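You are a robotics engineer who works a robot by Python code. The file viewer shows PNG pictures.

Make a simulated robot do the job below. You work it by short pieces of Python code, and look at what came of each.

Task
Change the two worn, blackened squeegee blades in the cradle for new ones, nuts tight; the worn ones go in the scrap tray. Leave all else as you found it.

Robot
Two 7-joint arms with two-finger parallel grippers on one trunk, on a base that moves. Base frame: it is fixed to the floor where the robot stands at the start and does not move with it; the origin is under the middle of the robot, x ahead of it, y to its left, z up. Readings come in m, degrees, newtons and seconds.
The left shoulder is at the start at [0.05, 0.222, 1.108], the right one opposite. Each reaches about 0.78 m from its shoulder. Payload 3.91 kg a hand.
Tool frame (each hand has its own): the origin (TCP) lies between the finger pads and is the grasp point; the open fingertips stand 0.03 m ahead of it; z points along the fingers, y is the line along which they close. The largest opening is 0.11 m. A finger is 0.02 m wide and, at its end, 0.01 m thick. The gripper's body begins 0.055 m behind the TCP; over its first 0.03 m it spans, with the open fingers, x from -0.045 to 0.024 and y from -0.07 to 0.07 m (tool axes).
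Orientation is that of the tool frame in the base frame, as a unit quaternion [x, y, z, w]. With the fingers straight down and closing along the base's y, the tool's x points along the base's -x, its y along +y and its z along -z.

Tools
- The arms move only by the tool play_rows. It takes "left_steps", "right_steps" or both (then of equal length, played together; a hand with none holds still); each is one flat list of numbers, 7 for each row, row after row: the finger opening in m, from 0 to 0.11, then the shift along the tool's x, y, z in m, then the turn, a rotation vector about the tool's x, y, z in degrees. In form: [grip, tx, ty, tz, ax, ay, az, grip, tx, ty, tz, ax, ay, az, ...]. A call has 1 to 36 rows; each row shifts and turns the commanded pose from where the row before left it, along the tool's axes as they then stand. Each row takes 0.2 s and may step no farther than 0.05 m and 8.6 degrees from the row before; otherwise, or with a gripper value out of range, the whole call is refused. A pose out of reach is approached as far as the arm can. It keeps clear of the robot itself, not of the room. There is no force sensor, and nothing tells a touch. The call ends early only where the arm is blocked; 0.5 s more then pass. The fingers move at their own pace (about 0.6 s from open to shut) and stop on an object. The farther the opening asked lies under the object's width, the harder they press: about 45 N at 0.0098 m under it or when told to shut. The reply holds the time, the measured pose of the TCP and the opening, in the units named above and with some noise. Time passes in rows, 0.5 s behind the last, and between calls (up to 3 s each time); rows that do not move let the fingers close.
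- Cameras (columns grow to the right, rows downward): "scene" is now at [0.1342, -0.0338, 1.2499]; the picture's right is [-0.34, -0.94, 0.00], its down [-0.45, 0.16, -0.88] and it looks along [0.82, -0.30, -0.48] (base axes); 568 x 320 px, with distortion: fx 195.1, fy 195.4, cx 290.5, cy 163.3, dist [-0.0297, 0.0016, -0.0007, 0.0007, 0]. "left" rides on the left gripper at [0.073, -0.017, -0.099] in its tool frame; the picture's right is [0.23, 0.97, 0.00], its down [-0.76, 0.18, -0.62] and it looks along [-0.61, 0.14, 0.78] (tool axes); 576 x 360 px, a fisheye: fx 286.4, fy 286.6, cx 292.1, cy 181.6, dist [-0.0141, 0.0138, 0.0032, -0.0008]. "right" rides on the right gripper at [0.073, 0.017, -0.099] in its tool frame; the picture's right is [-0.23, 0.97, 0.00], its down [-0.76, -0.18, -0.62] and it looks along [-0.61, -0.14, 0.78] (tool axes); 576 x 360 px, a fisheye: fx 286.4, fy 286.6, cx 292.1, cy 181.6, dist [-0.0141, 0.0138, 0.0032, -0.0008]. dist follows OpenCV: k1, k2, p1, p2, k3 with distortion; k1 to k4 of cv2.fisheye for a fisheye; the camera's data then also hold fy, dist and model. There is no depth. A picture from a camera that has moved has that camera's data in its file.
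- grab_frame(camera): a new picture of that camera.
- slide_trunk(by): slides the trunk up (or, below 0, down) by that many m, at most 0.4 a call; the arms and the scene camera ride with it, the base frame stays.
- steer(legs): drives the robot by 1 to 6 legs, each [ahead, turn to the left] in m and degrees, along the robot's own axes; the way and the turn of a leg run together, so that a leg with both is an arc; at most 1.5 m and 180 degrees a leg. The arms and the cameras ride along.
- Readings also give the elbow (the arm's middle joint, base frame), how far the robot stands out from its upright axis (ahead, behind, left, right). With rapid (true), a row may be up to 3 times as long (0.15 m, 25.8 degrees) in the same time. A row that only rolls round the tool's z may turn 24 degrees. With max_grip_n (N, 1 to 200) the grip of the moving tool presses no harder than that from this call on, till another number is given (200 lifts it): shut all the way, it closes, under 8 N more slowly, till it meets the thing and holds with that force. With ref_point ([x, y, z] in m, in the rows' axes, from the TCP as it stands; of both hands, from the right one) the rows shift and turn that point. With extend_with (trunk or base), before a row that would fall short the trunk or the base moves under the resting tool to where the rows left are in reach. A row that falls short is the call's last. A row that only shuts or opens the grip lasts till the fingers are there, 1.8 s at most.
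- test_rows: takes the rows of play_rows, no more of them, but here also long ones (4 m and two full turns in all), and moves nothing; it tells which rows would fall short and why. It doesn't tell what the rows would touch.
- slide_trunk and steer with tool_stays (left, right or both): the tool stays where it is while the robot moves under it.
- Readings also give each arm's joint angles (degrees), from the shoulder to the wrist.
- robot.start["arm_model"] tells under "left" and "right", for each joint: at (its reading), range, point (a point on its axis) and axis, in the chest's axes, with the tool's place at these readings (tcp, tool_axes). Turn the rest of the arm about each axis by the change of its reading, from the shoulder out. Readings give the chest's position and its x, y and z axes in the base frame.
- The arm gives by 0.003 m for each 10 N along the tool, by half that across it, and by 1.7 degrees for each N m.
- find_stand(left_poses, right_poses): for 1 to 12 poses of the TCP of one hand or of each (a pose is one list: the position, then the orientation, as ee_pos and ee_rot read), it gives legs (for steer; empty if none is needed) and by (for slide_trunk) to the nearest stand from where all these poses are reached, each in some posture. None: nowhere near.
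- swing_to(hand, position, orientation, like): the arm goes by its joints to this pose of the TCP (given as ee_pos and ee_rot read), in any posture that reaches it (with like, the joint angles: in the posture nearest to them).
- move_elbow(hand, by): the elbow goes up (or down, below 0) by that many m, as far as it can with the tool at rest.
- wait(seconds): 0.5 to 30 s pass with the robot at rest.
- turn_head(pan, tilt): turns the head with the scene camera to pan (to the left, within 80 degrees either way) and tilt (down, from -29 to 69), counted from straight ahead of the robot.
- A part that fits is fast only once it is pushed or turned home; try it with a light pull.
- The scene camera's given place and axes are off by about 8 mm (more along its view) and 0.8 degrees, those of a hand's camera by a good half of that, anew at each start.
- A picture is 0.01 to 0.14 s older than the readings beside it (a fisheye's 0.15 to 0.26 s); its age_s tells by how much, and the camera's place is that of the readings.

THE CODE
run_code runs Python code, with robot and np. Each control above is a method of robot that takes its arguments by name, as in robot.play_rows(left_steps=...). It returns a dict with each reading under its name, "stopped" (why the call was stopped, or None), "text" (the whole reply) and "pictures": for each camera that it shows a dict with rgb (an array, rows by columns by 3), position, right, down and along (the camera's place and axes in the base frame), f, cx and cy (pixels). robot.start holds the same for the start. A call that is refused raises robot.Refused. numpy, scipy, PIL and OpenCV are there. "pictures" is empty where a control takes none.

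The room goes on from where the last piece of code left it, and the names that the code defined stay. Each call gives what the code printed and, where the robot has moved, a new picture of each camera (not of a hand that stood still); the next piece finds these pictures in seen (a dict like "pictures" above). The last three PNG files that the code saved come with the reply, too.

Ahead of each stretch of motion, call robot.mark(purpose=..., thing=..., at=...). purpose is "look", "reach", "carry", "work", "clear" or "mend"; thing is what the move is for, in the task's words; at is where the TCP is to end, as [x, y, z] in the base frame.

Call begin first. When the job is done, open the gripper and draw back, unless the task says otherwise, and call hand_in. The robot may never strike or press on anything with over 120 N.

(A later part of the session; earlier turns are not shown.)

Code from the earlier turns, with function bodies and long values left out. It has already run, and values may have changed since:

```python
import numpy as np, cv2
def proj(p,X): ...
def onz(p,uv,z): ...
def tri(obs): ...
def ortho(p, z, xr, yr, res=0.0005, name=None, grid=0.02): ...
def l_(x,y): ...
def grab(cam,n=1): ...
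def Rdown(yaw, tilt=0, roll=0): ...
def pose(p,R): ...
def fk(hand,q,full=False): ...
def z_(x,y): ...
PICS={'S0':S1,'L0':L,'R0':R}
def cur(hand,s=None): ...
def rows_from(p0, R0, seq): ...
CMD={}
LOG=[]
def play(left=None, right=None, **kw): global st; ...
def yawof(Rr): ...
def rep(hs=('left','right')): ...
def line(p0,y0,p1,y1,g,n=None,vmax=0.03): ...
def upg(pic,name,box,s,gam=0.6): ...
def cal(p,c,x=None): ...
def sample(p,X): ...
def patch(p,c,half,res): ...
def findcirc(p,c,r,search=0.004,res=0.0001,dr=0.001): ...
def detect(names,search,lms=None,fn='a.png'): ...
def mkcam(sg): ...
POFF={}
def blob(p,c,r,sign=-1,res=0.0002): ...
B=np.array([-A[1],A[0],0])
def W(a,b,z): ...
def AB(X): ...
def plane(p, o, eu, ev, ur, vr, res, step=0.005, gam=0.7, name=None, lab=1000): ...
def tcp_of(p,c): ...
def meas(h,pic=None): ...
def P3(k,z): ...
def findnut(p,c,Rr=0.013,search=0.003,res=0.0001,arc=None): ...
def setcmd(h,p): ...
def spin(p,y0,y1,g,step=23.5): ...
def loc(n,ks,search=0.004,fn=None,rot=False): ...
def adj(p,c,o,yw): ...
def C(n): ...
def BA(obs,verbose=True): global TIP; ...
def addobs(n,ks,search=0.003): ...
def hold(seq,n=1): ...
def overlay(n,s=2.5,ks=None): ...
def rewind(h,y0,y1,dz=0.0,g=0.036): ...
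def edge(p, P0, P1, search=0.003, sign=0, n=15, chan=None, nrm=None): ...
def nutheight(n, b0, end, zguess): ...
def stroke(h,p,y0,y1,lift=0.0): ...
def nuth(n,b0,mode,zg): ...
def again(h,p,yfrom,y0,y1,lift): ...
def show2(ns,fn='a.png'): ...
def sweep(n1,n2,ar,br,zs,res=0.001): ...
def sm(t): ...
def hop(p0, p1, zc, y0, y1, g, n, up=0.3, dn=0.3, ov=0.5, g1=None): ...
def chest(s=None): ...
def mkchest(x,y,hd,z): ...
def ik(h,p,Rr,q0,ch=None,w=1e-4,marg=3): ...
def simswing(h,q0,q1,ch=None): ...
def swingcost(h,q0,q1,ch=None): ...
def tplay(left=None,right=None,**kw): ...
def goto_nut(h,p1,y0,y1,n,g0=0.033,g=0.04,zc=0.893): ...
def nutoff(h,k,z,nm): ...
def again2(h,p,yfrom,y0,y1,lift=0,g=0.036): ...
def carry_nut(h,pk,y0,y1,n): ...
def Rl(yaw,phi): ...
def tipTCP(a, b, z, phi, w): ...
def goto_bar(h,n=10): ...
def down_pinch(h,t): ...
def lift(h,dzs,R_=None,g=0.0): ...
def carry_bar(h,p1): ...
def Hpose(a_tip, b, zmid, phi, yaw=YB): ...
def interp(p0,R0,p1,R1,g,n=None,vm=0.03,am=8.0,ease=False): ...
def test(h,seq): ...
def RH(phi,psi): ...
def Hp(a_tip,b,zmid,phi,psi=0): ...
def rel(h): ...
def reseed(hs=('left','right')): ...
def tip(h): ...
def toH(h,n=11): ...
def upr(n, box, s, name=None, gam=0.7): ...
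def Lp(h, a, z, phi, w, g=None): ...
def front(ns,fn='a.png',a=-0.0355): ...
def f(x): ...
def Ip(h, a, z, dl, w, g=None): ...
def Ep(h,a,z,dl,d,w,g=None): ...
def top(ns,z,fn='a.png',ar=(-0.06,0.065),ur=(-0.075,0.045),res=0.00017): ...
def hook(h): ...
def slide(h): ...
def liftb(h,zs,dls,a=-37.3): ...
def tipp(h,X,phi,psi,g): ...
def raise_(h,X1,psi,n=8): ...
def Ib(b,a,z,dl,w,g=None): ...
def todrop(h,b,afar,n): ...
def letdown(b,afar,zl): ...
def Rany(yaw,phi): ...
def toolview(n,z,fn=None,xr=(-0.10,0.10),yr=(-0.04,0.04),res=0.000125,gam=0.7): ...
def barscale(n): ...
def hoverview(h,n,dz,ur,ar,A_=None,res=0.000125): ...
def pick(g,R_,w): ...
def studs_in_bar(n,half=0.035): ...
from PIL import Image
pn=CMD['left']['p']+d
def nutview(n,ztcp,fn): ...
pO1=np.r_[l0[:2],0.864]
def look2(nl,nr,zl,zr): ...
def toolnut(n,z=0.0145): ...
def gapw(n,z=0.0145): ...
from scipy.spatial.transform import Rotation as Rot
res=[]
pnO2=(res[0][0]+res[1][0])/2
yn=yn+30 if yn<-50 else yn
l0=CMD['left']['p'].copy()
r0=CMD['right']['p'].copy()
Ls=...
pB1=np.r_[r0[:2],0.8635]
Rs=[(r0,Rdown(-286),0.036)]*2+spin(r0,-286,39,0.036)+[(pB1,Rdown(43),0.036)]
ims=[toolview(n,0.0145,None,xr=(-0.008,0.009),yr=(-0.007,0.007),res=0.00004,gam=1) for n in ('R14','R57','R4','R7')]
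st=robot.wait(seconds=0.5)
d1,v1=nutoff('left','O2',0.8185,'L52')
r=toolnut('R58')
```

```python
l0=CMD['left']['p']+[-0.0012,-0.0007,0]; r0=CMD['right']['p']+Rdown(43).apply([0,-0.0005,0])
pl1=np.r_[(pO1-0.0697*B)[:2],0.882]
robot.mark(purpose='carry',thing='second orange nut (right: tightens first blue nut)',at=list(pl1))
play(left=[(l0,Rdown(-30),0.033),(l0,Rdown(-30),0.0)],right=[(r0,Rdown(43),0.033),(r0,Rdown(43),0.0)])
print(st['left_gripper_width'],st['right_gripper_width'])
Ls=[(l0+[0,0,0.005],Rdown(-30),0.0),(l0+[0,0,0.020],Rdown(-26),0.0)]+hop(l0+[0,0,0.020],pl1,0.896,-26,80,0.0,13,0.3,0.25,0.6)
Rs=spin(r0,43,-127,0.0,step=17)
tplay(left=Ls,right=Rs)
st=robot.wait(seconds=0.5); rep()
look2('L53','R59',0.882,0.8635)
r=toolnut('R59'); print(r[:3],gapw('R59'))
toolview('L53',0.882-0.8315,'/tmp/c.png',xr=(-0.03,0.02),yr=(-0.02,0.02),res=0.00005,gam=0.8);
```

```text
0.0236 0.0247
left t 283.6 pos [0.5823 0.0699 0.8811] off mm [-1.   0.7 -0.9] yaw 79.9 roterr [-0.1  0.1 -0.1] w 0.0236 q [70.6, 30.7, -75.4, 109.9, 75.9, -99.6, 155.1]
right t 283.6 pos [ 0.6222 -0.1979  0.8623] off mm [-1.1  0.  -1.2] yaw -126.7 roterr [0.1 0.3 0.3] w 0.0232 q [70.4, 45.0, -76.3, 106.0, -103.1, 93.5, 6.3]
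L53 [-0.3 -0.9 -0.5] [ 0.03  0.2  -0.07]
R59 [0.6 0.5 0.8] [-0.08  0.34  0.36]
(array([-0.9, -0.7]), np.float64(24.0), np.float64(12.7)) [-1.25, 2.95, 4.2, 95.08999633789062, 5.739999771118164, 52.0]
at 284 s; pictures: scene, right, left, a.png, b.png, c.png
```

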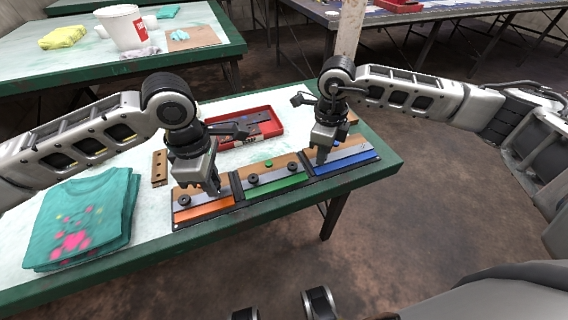

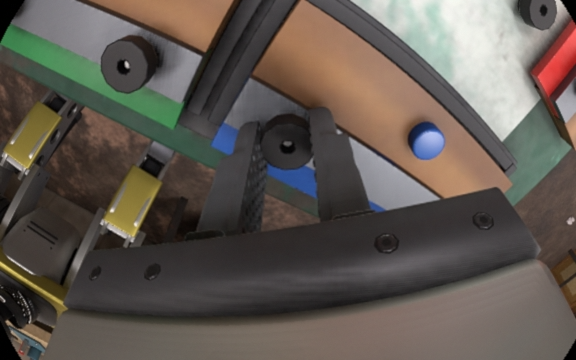

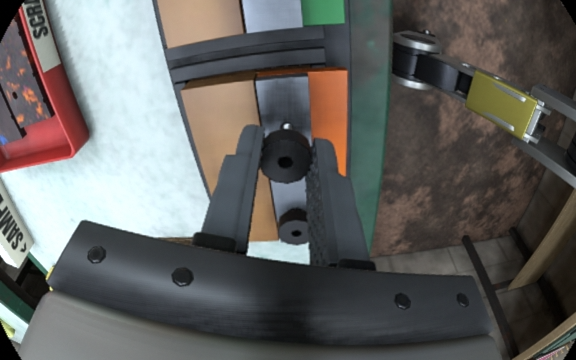

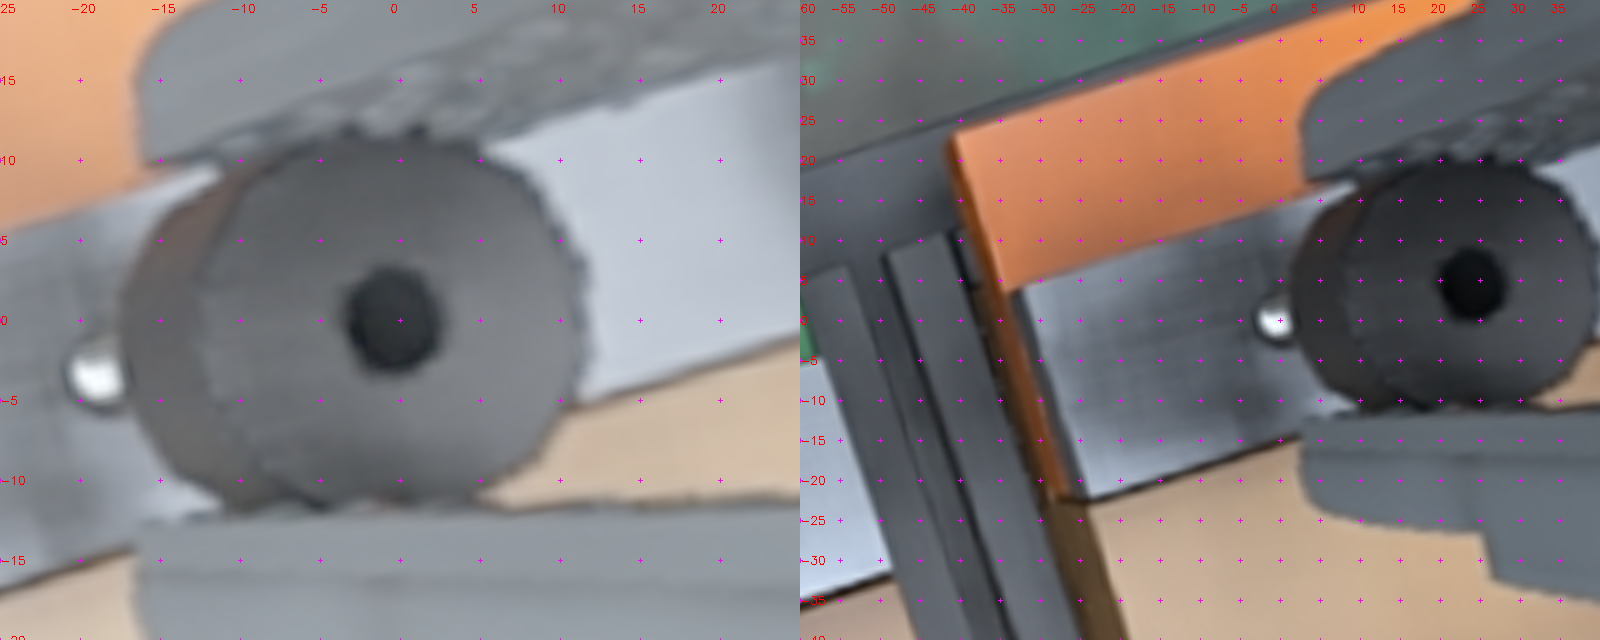

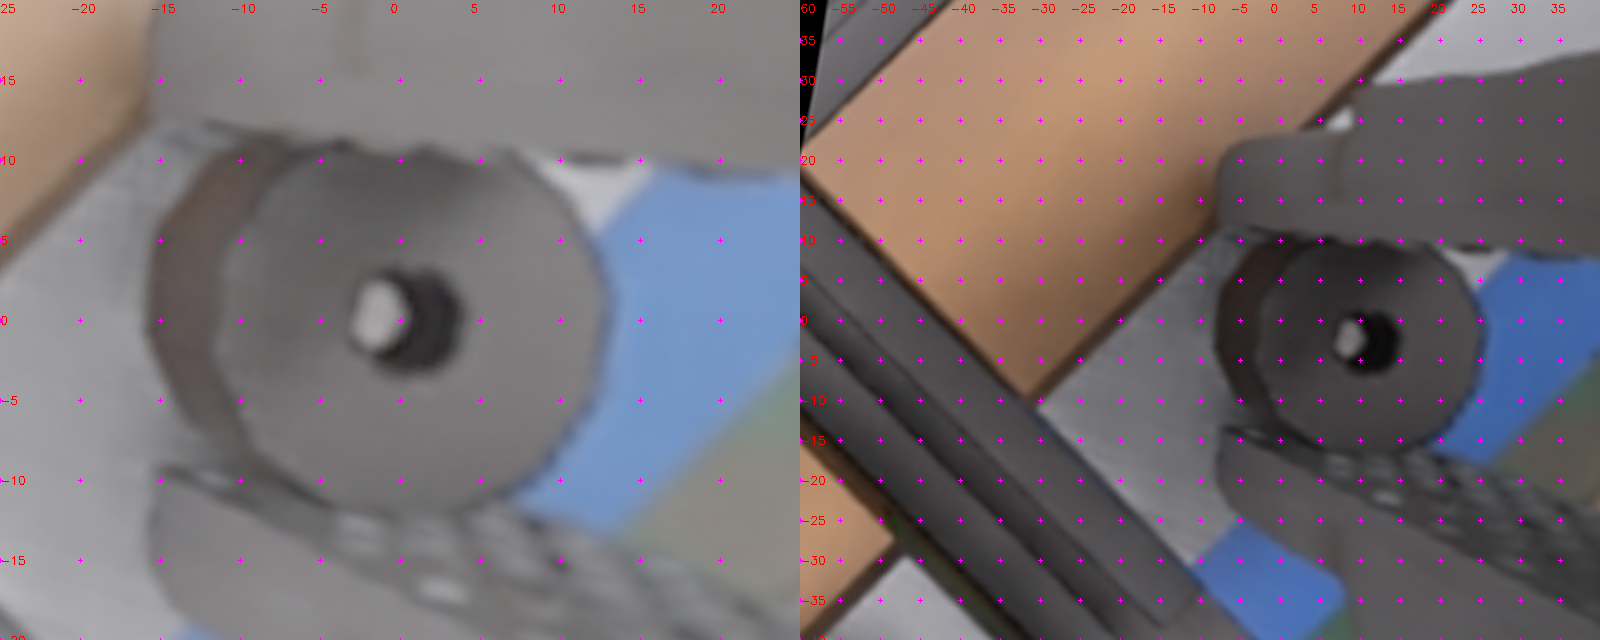

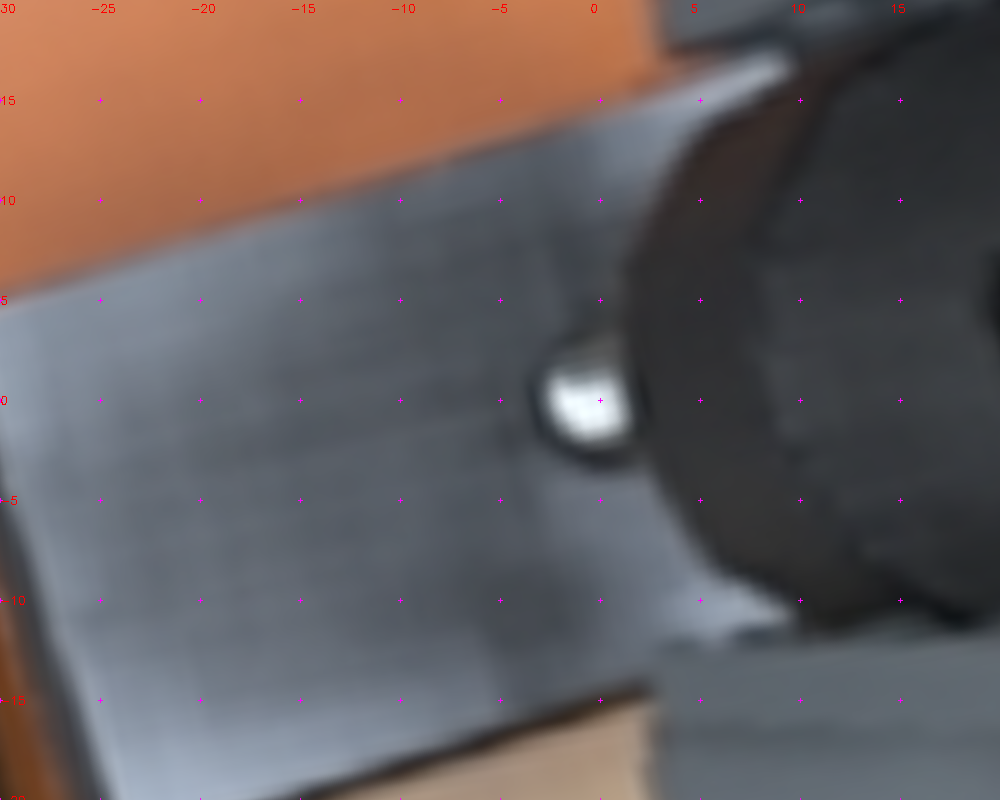

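```python
l0=CMD['left']['p'].copy(); r0=CMD['right']['p'].copy()
pl=l0+Rdown(80).apply([-0.0003,0.0002,0])
Ls=[(np.r_[pl[:2],z],Rdown(80),0.0) for z in (0.8795,0.877,0.875,0.873)]
Rs=[(r0,Rdown(y),0.0) for y in (-137,-147,-157,-167)]
tplay(left=Ls,right=Rs)
st=robot.wait(seconds=0.5); rep()
look2('L54','R60',0.873,0.8635)
vs=[]
for n in ('R59','R60'):
    r=toolnut(n); print(n,r[:3],gapw(n)); vs.append(r[3])
Image.fromarray(np.hstack(vs)).save('/tmp/c.png')
```

```text
left t 285.4 pos [0.583  0.0716 0.8724] off mm [-0.2  2.  -0.6] yaw 79.9 roterr [-0.2  0.3 -0.1] w 0.0236 q [69.6, 31.0, -75.9, 109.8, 74.8, -98.5, 154.6]
right t 285.4 pos [ 0.6228 -0.1983  0.8637] off mm [-0.5 -0.4  0.2] yaw -166.7 roterr [0.1 0.  0.3] w 0.0248 q [68.0, 44.6, -73.2, 106.1, -104.5, 95.0, 46.0]
L54 [ 1.3 -1.6 -0.7] [-0.23  0.21 -0.11]
R60 [ 0.6 -1.   0.7] [0.18 0.04 0.25]
R59 (array([-0.9, -0.7]), np.float64(24.0), np.float64(12.7)) [-1.25, 2.95, 4.2, 95.08999633789062, 5.739999771118164, 52.0]
R60 (array([-1.5, -0.5]), np.float64(4.0), np.float64(12.7)) [-1.1, 3.25, 4.35, 128.7899932861328, 2.1600000858306885, 37.369998931884766]
at 285 s; pictures: scene, right, left, a.png, b.png, c.png
```

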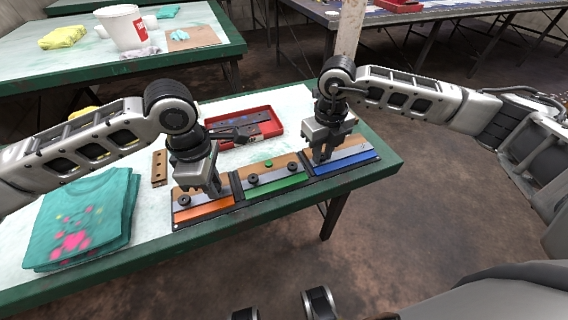

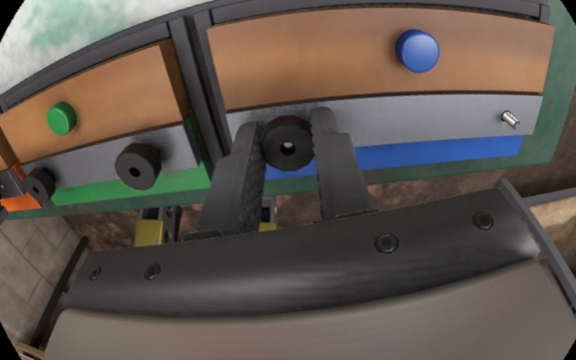

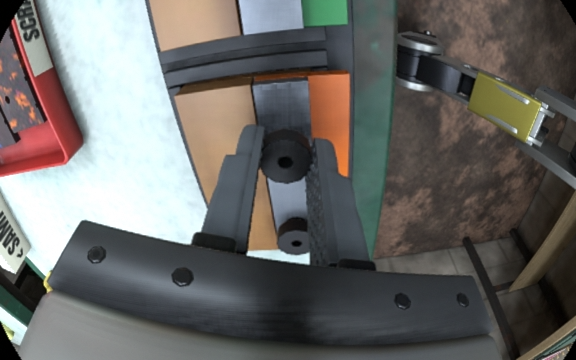

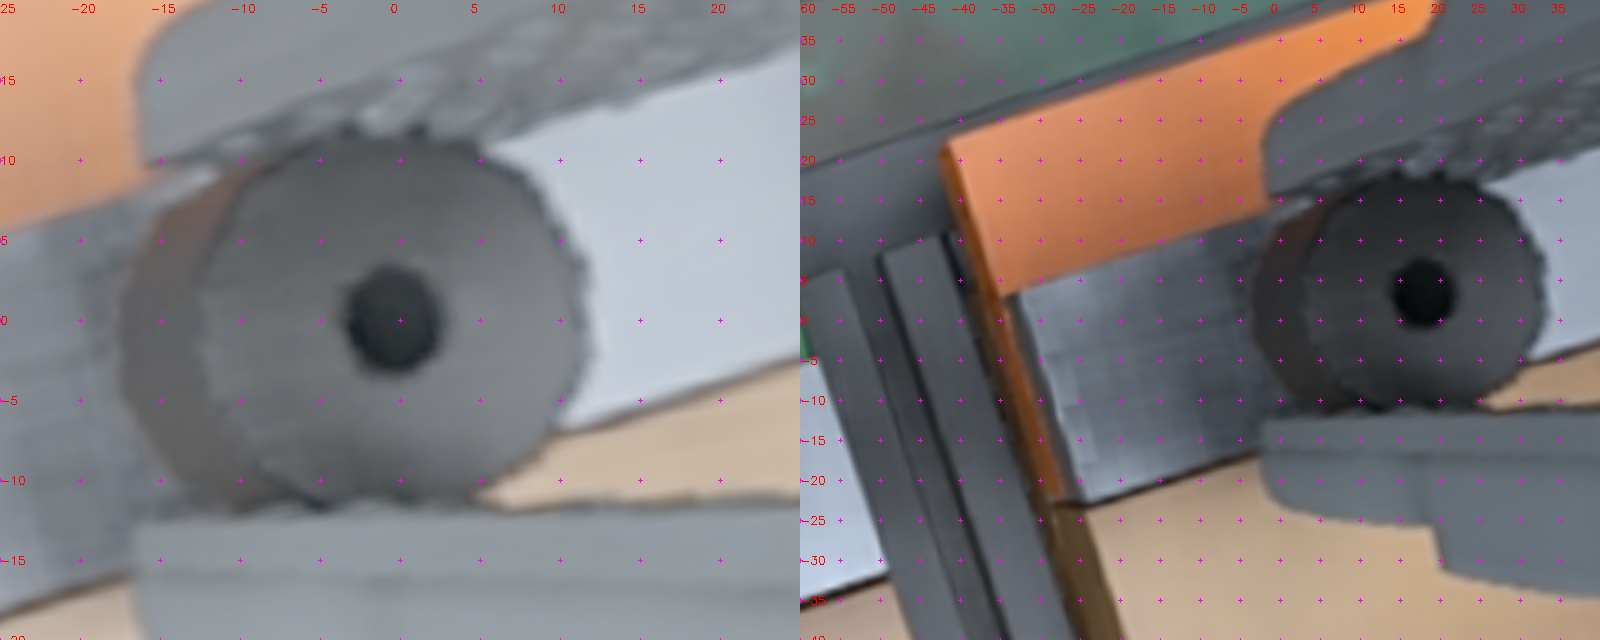

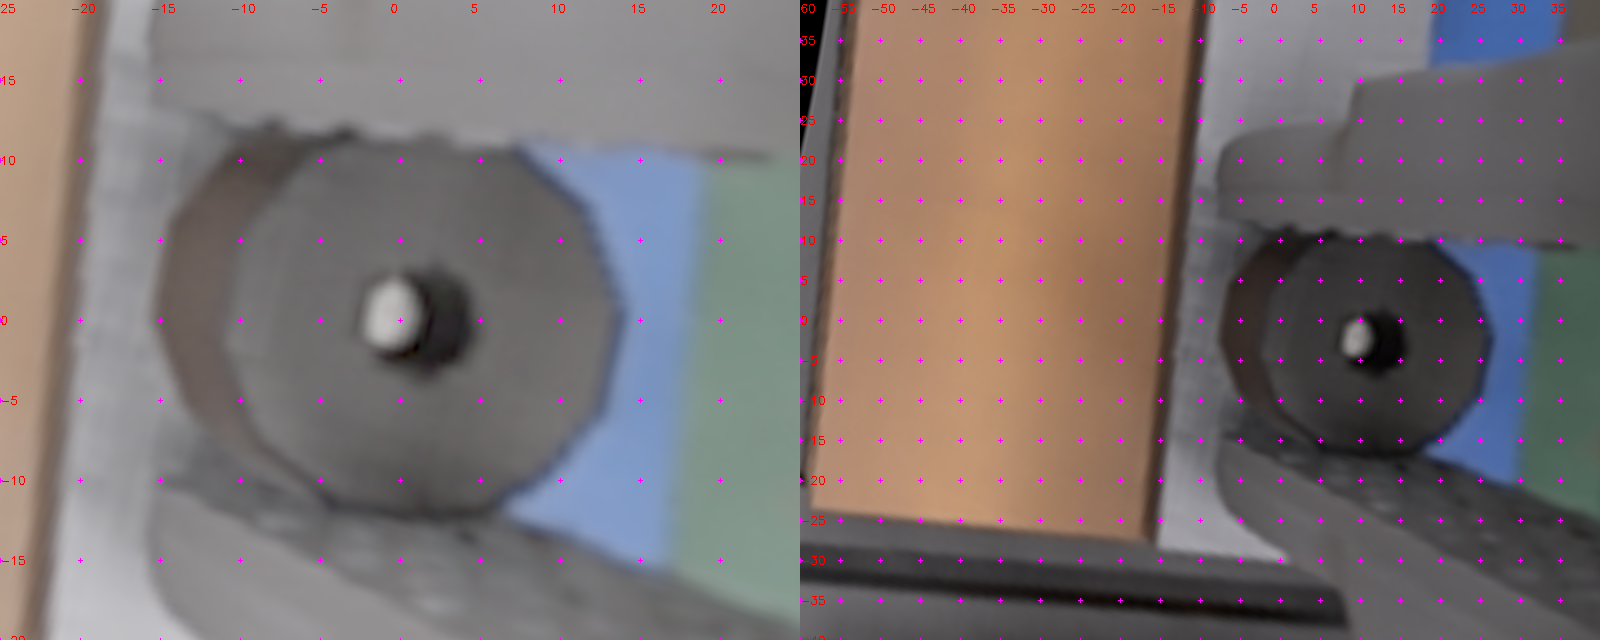

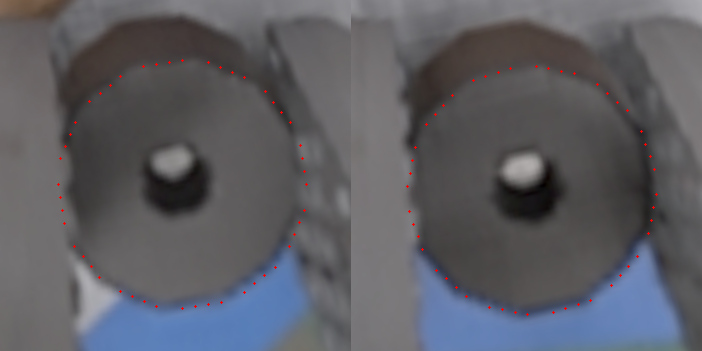

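```python
l0=CMD['left']['p'].copy(); r0=CMD['right']['p'].copy()
pO2=np.r_[l0[:2],0.866]
robot.mark(purpose='work',thing='second orange nut and first blue nut, screwing on',at=list(pO2))
Ls=[(np.r_[l0[:2],z],Rdown(80),0.0) for z in (0.870,0.8675,0.866)]+spin(pO2,80,-245,0.0)
Rs=[(r0,Rdown(-167-45*k/6),0.0) for k in range(1,7)]
tplay(left=Ls,right=Rs)
st=robot.wait(seconds=0.5); rep()
look2('L55','R61',0.8675,0.8635)
vs=[]
for n in ('R60','R61'):
    r=toolnut(n); print(n,r[:3],gapw(n)); vs.append(r[3])
Image.fromarray(np.hstack(vs)).save('/tmp/c.png')
```

```text
left t 289.7 pos [0.5829 0.0715 0.8677] off mm [-0.3  1.9  1.7] yaw 114.7 roterr [ 0.1  0.1 -0.3] w 0.0231 q [83.8, 31.9, -93.8, 109.5, 82.7, -85.2, -168.0]
right t 289.7 pos [ 0.623  -0.199   0.8642] off mm [-0.3 -1.1  0.7] yaw 148.0 roterr [ 0.1 -0.1 -0. ] w 0.0248 q [65.9, 44.4, -70.8, 106.3, -105.9, 96.3, 90.9]
L55 [ 1.5 -1.3 -0. ] [ 0.09 -0.02 -0.26]
R61 [ 0.1 -2.2  1. ] [ 0.1  -0.14 -0.05]
R60 (array([-1.5, -0.5]), np.float64(4.0), np.float64(12.7)) [-1.1, 3.25, 4.35, 128.7899932861328, 2.1600000858306885, 37.369998931884766]
R61 (array([-1.7, -0.3]), np.float64(15.0), np.float64(12.7)) [-1.15, 2.9, 4.05, 159.19000244140625, 1.3600000143051147, 40.06999969482422]
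at 290 s; pictures: scene, right, left, a.png, b.png, c.png
```

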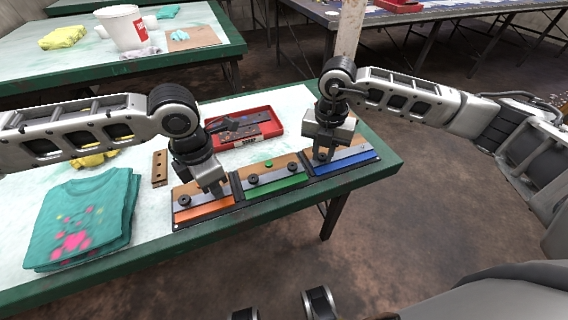

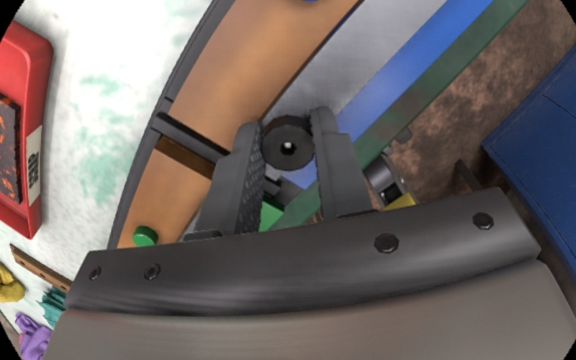

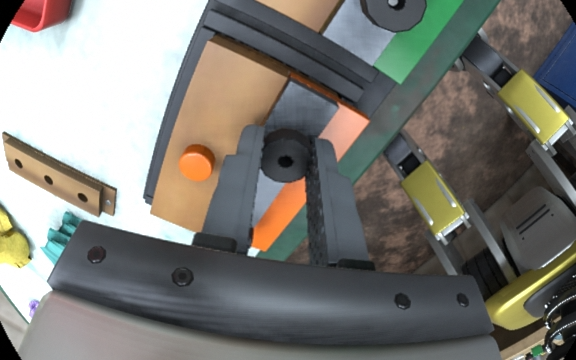

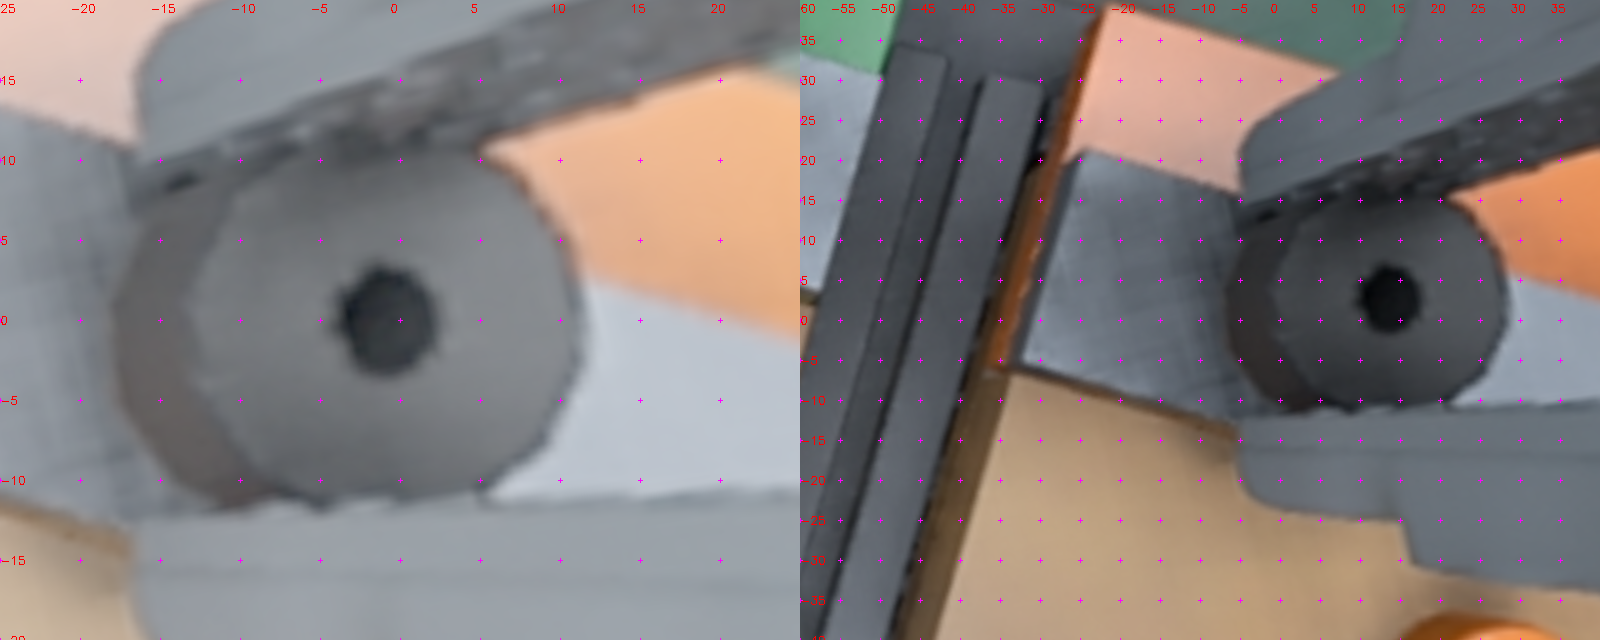

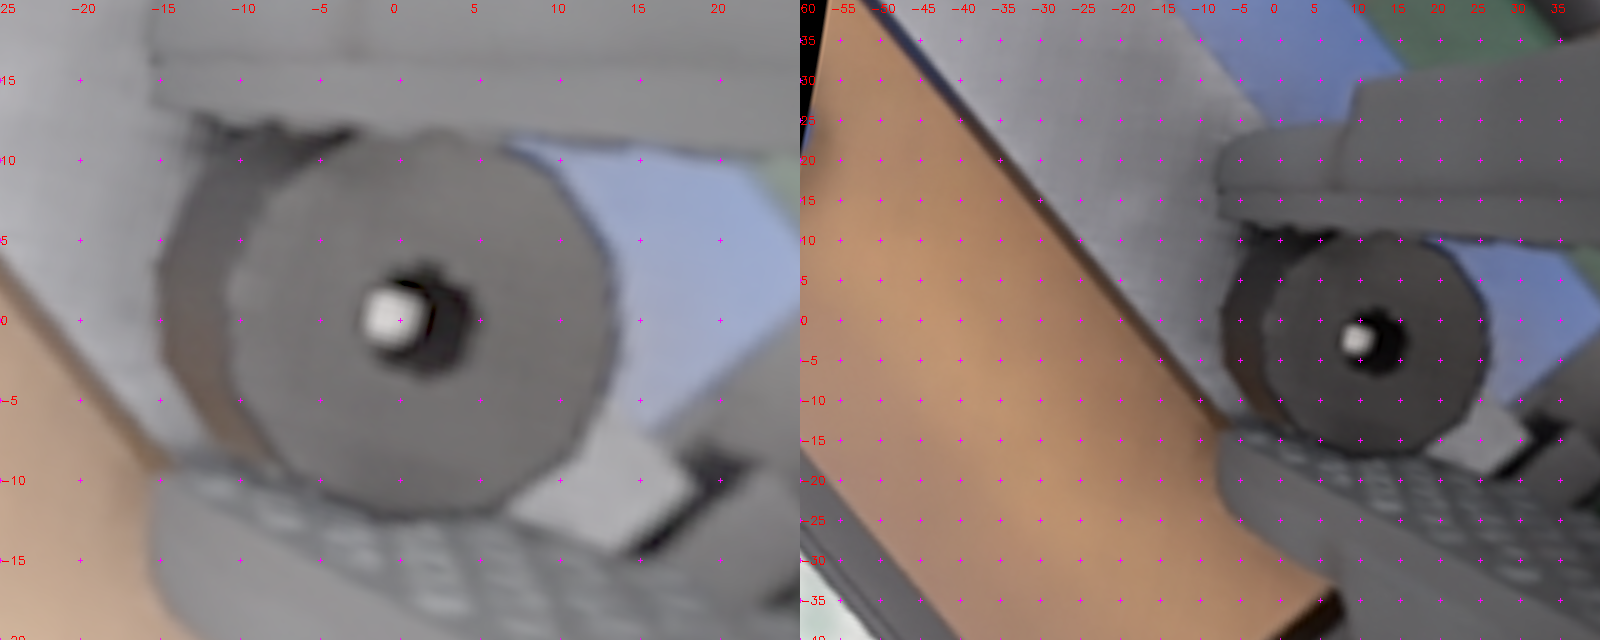

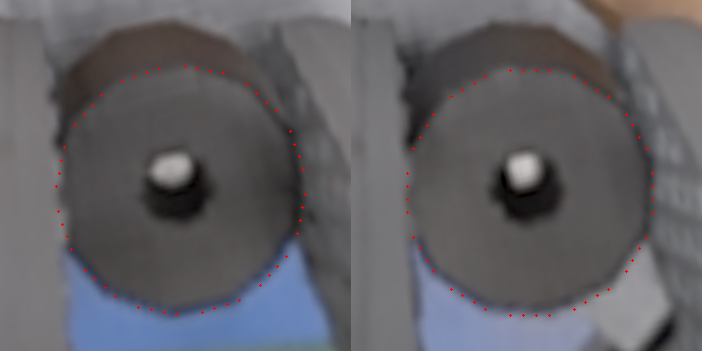

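```python
l0=CMD['left']['p'].copy(); r0=CMD['right']['p'].copy()
Ls=[(l0,Rdown(-245),0.036)]*2+spin(l0,-245,81,0.036)+[(np.r_[l0[:2],0.8665],Rdown(86),0.036)]
Rs=[(r0,Rdown(y),0.0) for y in (-217,-222,-227)]
tplay(left=Ls,right=Rs)
st=robot.wait(seconds=0.5); rep()
look2('L56','R62',0.8665,0.8635)
vs=[]
for n in ('R61','R62','L56'):
    r=toolnut(n); print(n,r[:3],gapw(n)); vs.append(r[3])
Image.fromarray(np.hstack(vs)).save('/tmp/c.png')
```

```text
left t 294.1 pos [0.5832 0.0714 0.8667] off mm [0.  1.8 0.2] yaw 86.3 roterr [0.  0.2 0.3] w 0.036 q [68.4, 30.8, -75.9, 109.4, 73.5, -98.4, 160.6]
right t 294.1 pos [ 0.623  -0.1992  0.8647] off mm [-0.3 -1.3  1.2] yaw 133.0 roterr [-0.1  0.  -0. ] w 0.0234 q [65.1, 44.1, -69.5, 106.3, -106.4, 97.2, 105.7]
L56 [ 1.  -0.  -0.5] [0.1  0.2  0.17]
R62 [ 0.9 -1.3  0.7] [ 0.   -0.18 -0.05]
R61 (array([-1.7, -0.3]), np.float64(15.0), np.float64(12.7)) [-1.15, 2.9, 4.05, 159.19000244140625, 1.3600000143051147, 40.06999969482422]
R62 (array([-1.7, -0.4]), np.float64(27.0), np.float64(12.4)) [-1.15, 3.05, 4.2, 107.30000305175781, 9.800000190734863, 49.619998931884766]
L56 (array([ 0.6, -0.4]), np.float64(4.0), np.float64(12.4)) [-3.2, 3.15, 6.35, 40.2599983215332, 2.6600000858306885, 59.060001373291016]
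at 294 s; pictures: scene, right, left, a.png, b.png, c.png
```

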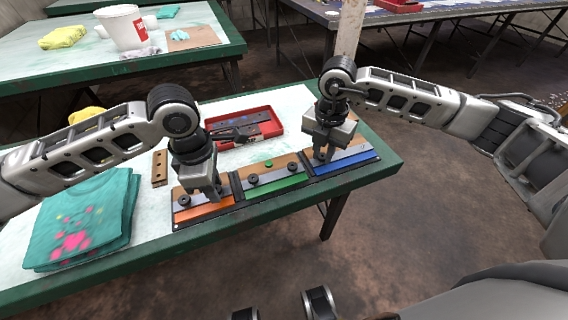

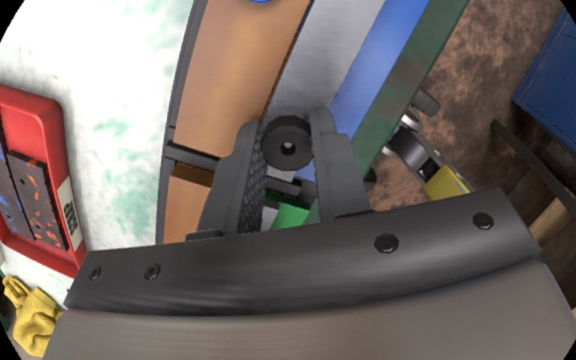

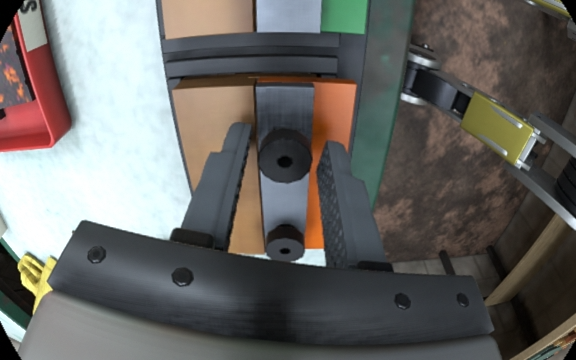

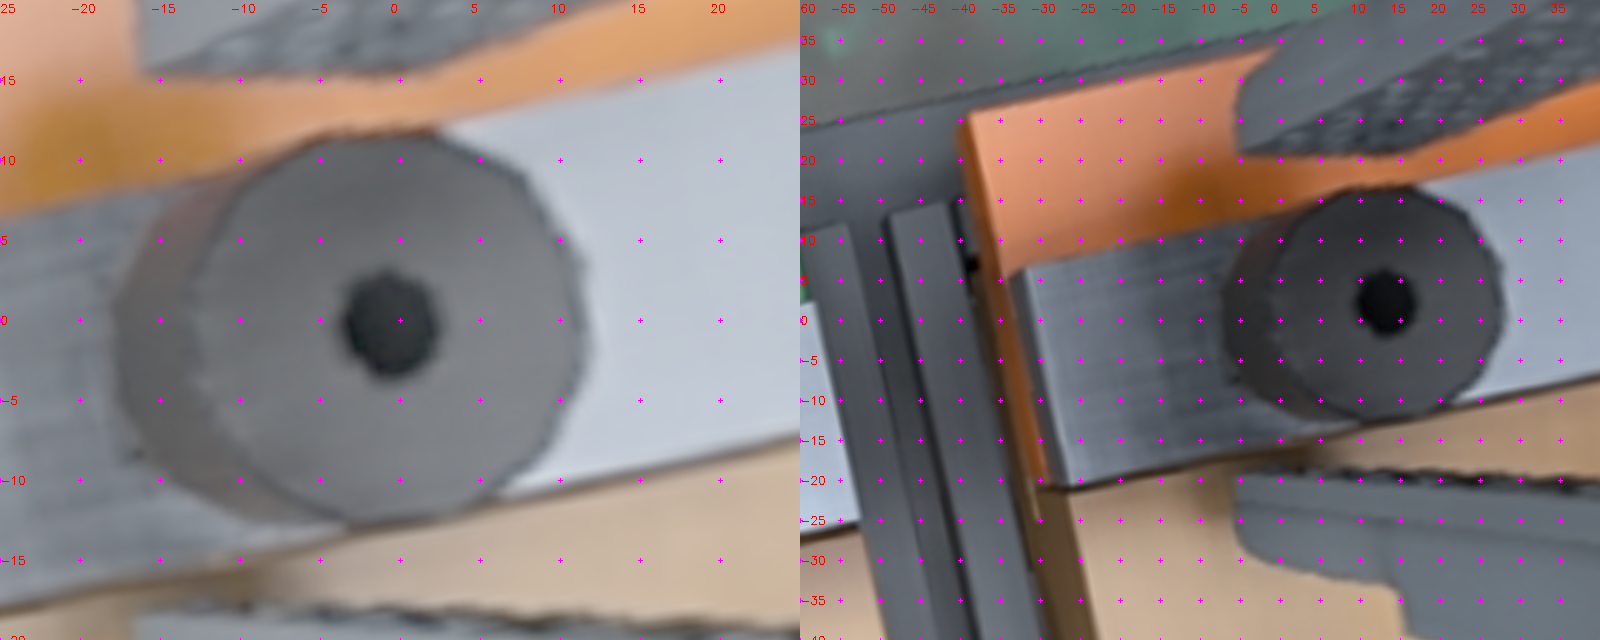

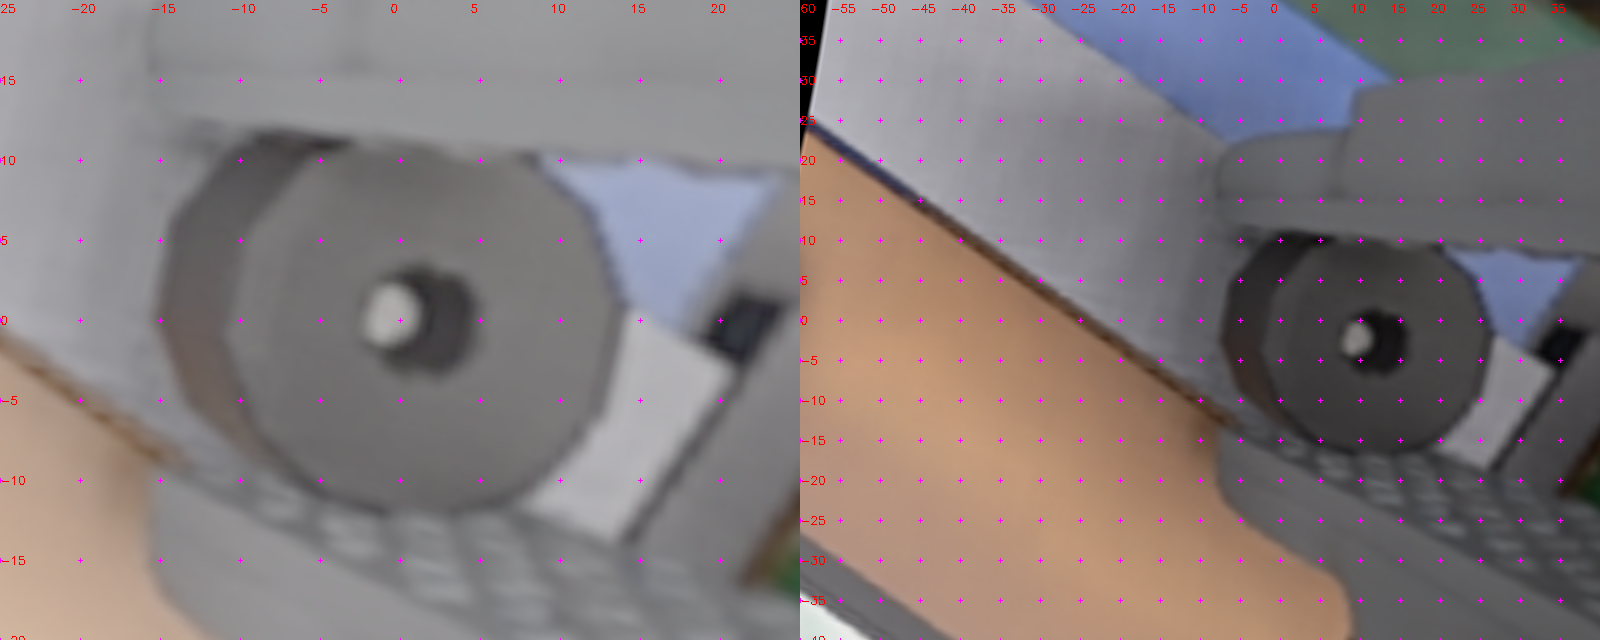

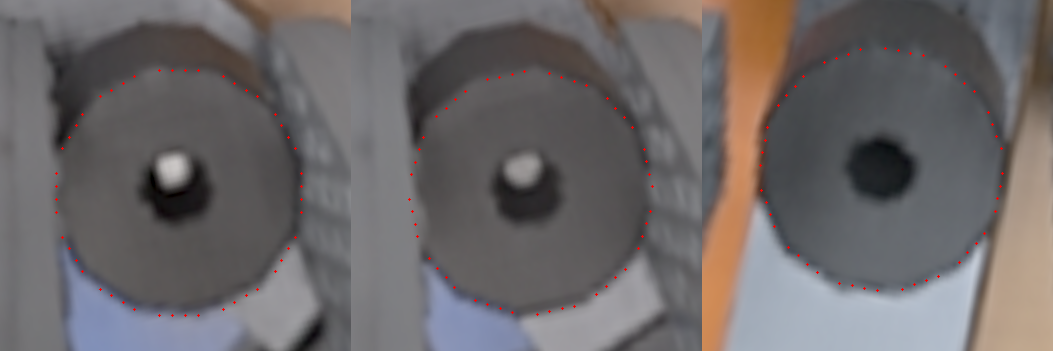

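```python
l0=CMD['left']['p'].copy(); r0=CMD['right']['p'].copy()
pnB2=W(0.1513,-0.4207,0.8335); yn=-114.5
robot.mark(purpose='reach',thing='second blue nut (left: screws on second orange nut)',at=list(pnB2))
l0=l0+Rdown(86).apply([0.0004,-0.0003,0])
play(left=[(l0,Rdown(86),0.0)],right=[(r0,Rdown(-227),0.034)])
pO2=np.r_[l0[:2],0.8652]
Ls=[(pO2,Rdown(86),0.0)]+spin(pO2,86,-243,0.0)
Rs=[(r0+[0,0,0.008],Rdown(-225),0.034),(r0+[0,0,0.022],Rdown(-219),0.034)]+hop(r0+[0,0,0.022],pnB2+[0,0,0.014],0.892,-219,yn,0.035,13,0.2,0.3,0.6)+[(pnB2+[0,0,0.005],Rdown(yn),0.035),(pnB2,Rdown(yn),0.035)]
for q in Rs: print((AB(q[0])*1000).round(0),round(yawof(q[1])))
tplay(left=Ls,right=Rs)
st=robot.wait(seconds=0.5); rep()
d2,v2=nutoff('right','B2',0.8185,'R63'); Image.fromarray(v2).save('/tmp/b.png')
look2('L57',None,0.8655,0)
```

```text
[   1. -338.  872.] 135
[   1. -338.  886.] 141
[   1. -338.  889.] 149
[   5. -340.  892.] 157
[  15. -345.  892.] 165
[  31. -354.  892.] 173
[  50. -365.  892.] -179
[  71. -376.  892.] -171
[  93. -388.  892.] -163
[ 113. -399.  892.] -155
[ 130. -409.  892.] -147
[ 143. -416.  889.] -139
[ 151. -420.  880.] -131
[ 151. -421.  865.] -123
[ 151. -421.  848.] -114
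[ 151. -421.  838.] -114
[ 151. -421.  834.] -114
left t 299.0 pos [0.583  0.0709 0.8666] off mm [-0.4  1.8  1.4] yaw 116.8 roterr [ 0.1  0.2 -0.2] w 0.0244 q [84.3, 31.9, -94.6, 109.4, 83.0, -84.5, -165.9]
right t 299.0 pos [ 0.7829 -0.2596  0.8326] off mm [-0.8 -1.3 -0.9] yaw -114.9 roterr [ 0.1  0.1 -0.4] w 0.0343 q [74.7, 27.6, -76.8, 52.1, -104.2, 86.5, -41.0]
R63 nut - tcp mm [  2.7   1.2 -15. ] R 0.012400000000000001
L57 [-0.8  0.2  0.3] [ 0.06  0.24 -0.22]
at 299 s; pictures: scene, right, left, b.png, a.png
```

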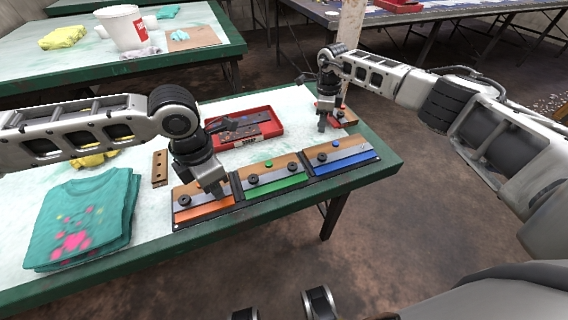

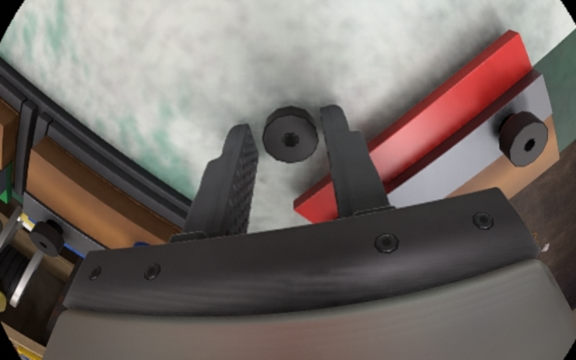

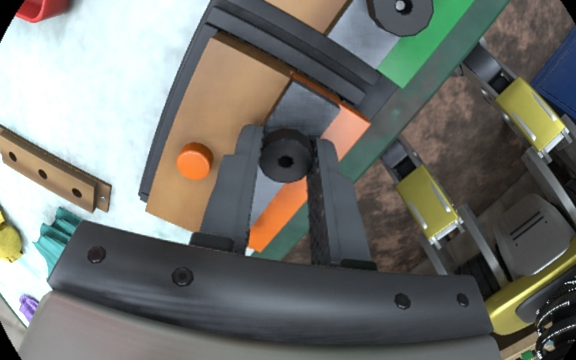

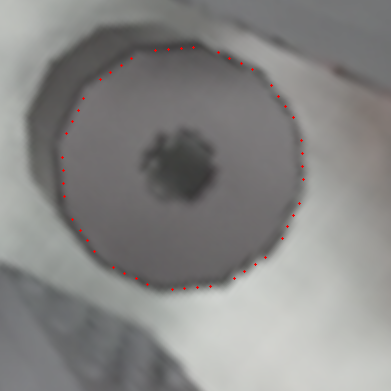

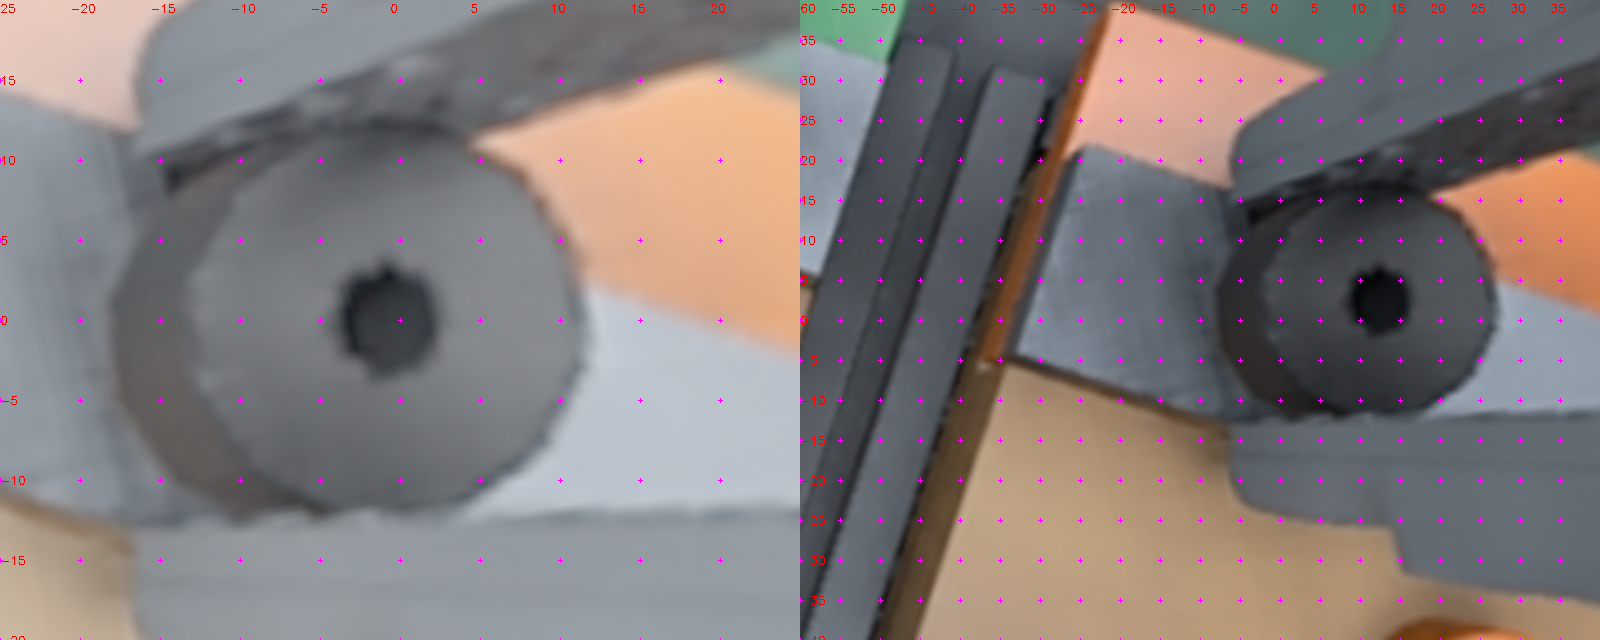

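```python
l0=CMD['left']['p'].copy(); r0=CMD['right']['p']+[0.0027,0.0014,0]
pr1=np.r_[(np.array([0.6233,-0.1979,0])-0.1299*B)[:2],0.881]
robot.mark(purpose='carry',thing='second blue nut',at=list(pr1))
play(left=[(l0,Rdown(-243),0.036)]*2,right=[(r0,Rdown(yn),0.033),(r0,Rdown(yn),0.0)])
print(st['right_gripper_width'])
Ls=spin(l0,-243,83,0.036)+[(np.r_[l0[:2],0.865],Rdown(88),0.036)]
Rs=[(r0+[0,0,0.005],Rdown(yn),0.0),(r0+[0,0,0.020],Rdown(yn+3),0.0)]+hop(r0+[0,0,0.020],pr1,0.896,yn+3,4,0.0,14,0.3,0.25,0.5)
tplay(left=Ls,right=Rs)
st=robot.wait(seconds=0.5); rep()
look2('L58','R64',0.865,0.881)
print(toolnut('L58')[:3],gapw('L58'),toolnut('R64')[:3])
toolview('R64',0.881-0.8315,'/tmp/c.png',xr=(-0.03,0.02),yr=(-0.02,0.02),res=0.00005,gam=0.8);
```

```text
0.0235
left t 304.2 pos [0.5839 0.0722 0.8652] off mm [0.5 3.1 0.2] yaw 88.1 roterr [0.  0.2 0.1] w 0.0357 q [68.1, 30.7, -76.0, 109.3, 73.1, -98.4, 162.5]
right t 304.2 pos [ 0.6419 -0.3254  0.8792] off mm [-0.3  1.  -1.8] yaw 3.8 roterr [ 0.1  0.  -0.2] w 0.0235 q [74.2, 61.3, -77.7, 100.4, -97.5, 89.7, -144.8]
L58 [ 0.4  0.9 -1.7] [0.09 0.14 0.27]
R64 [-0.3  0.1 -0.5] [ 0.12 -0.02 -0.35]
(array([ 0.3, -0.1]), np.float64(10.0), np.float64(12.5)) [-2.2, 3.2, 5.4, 44.77000045776367, 6.230000019073486, 55.81999969482422] (array([ 0.6, -0.3]), np.float64(12.0), np.float64(12.4))
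at 304 s; pictures: scene, right, left, a.png, b.png, c.png
```

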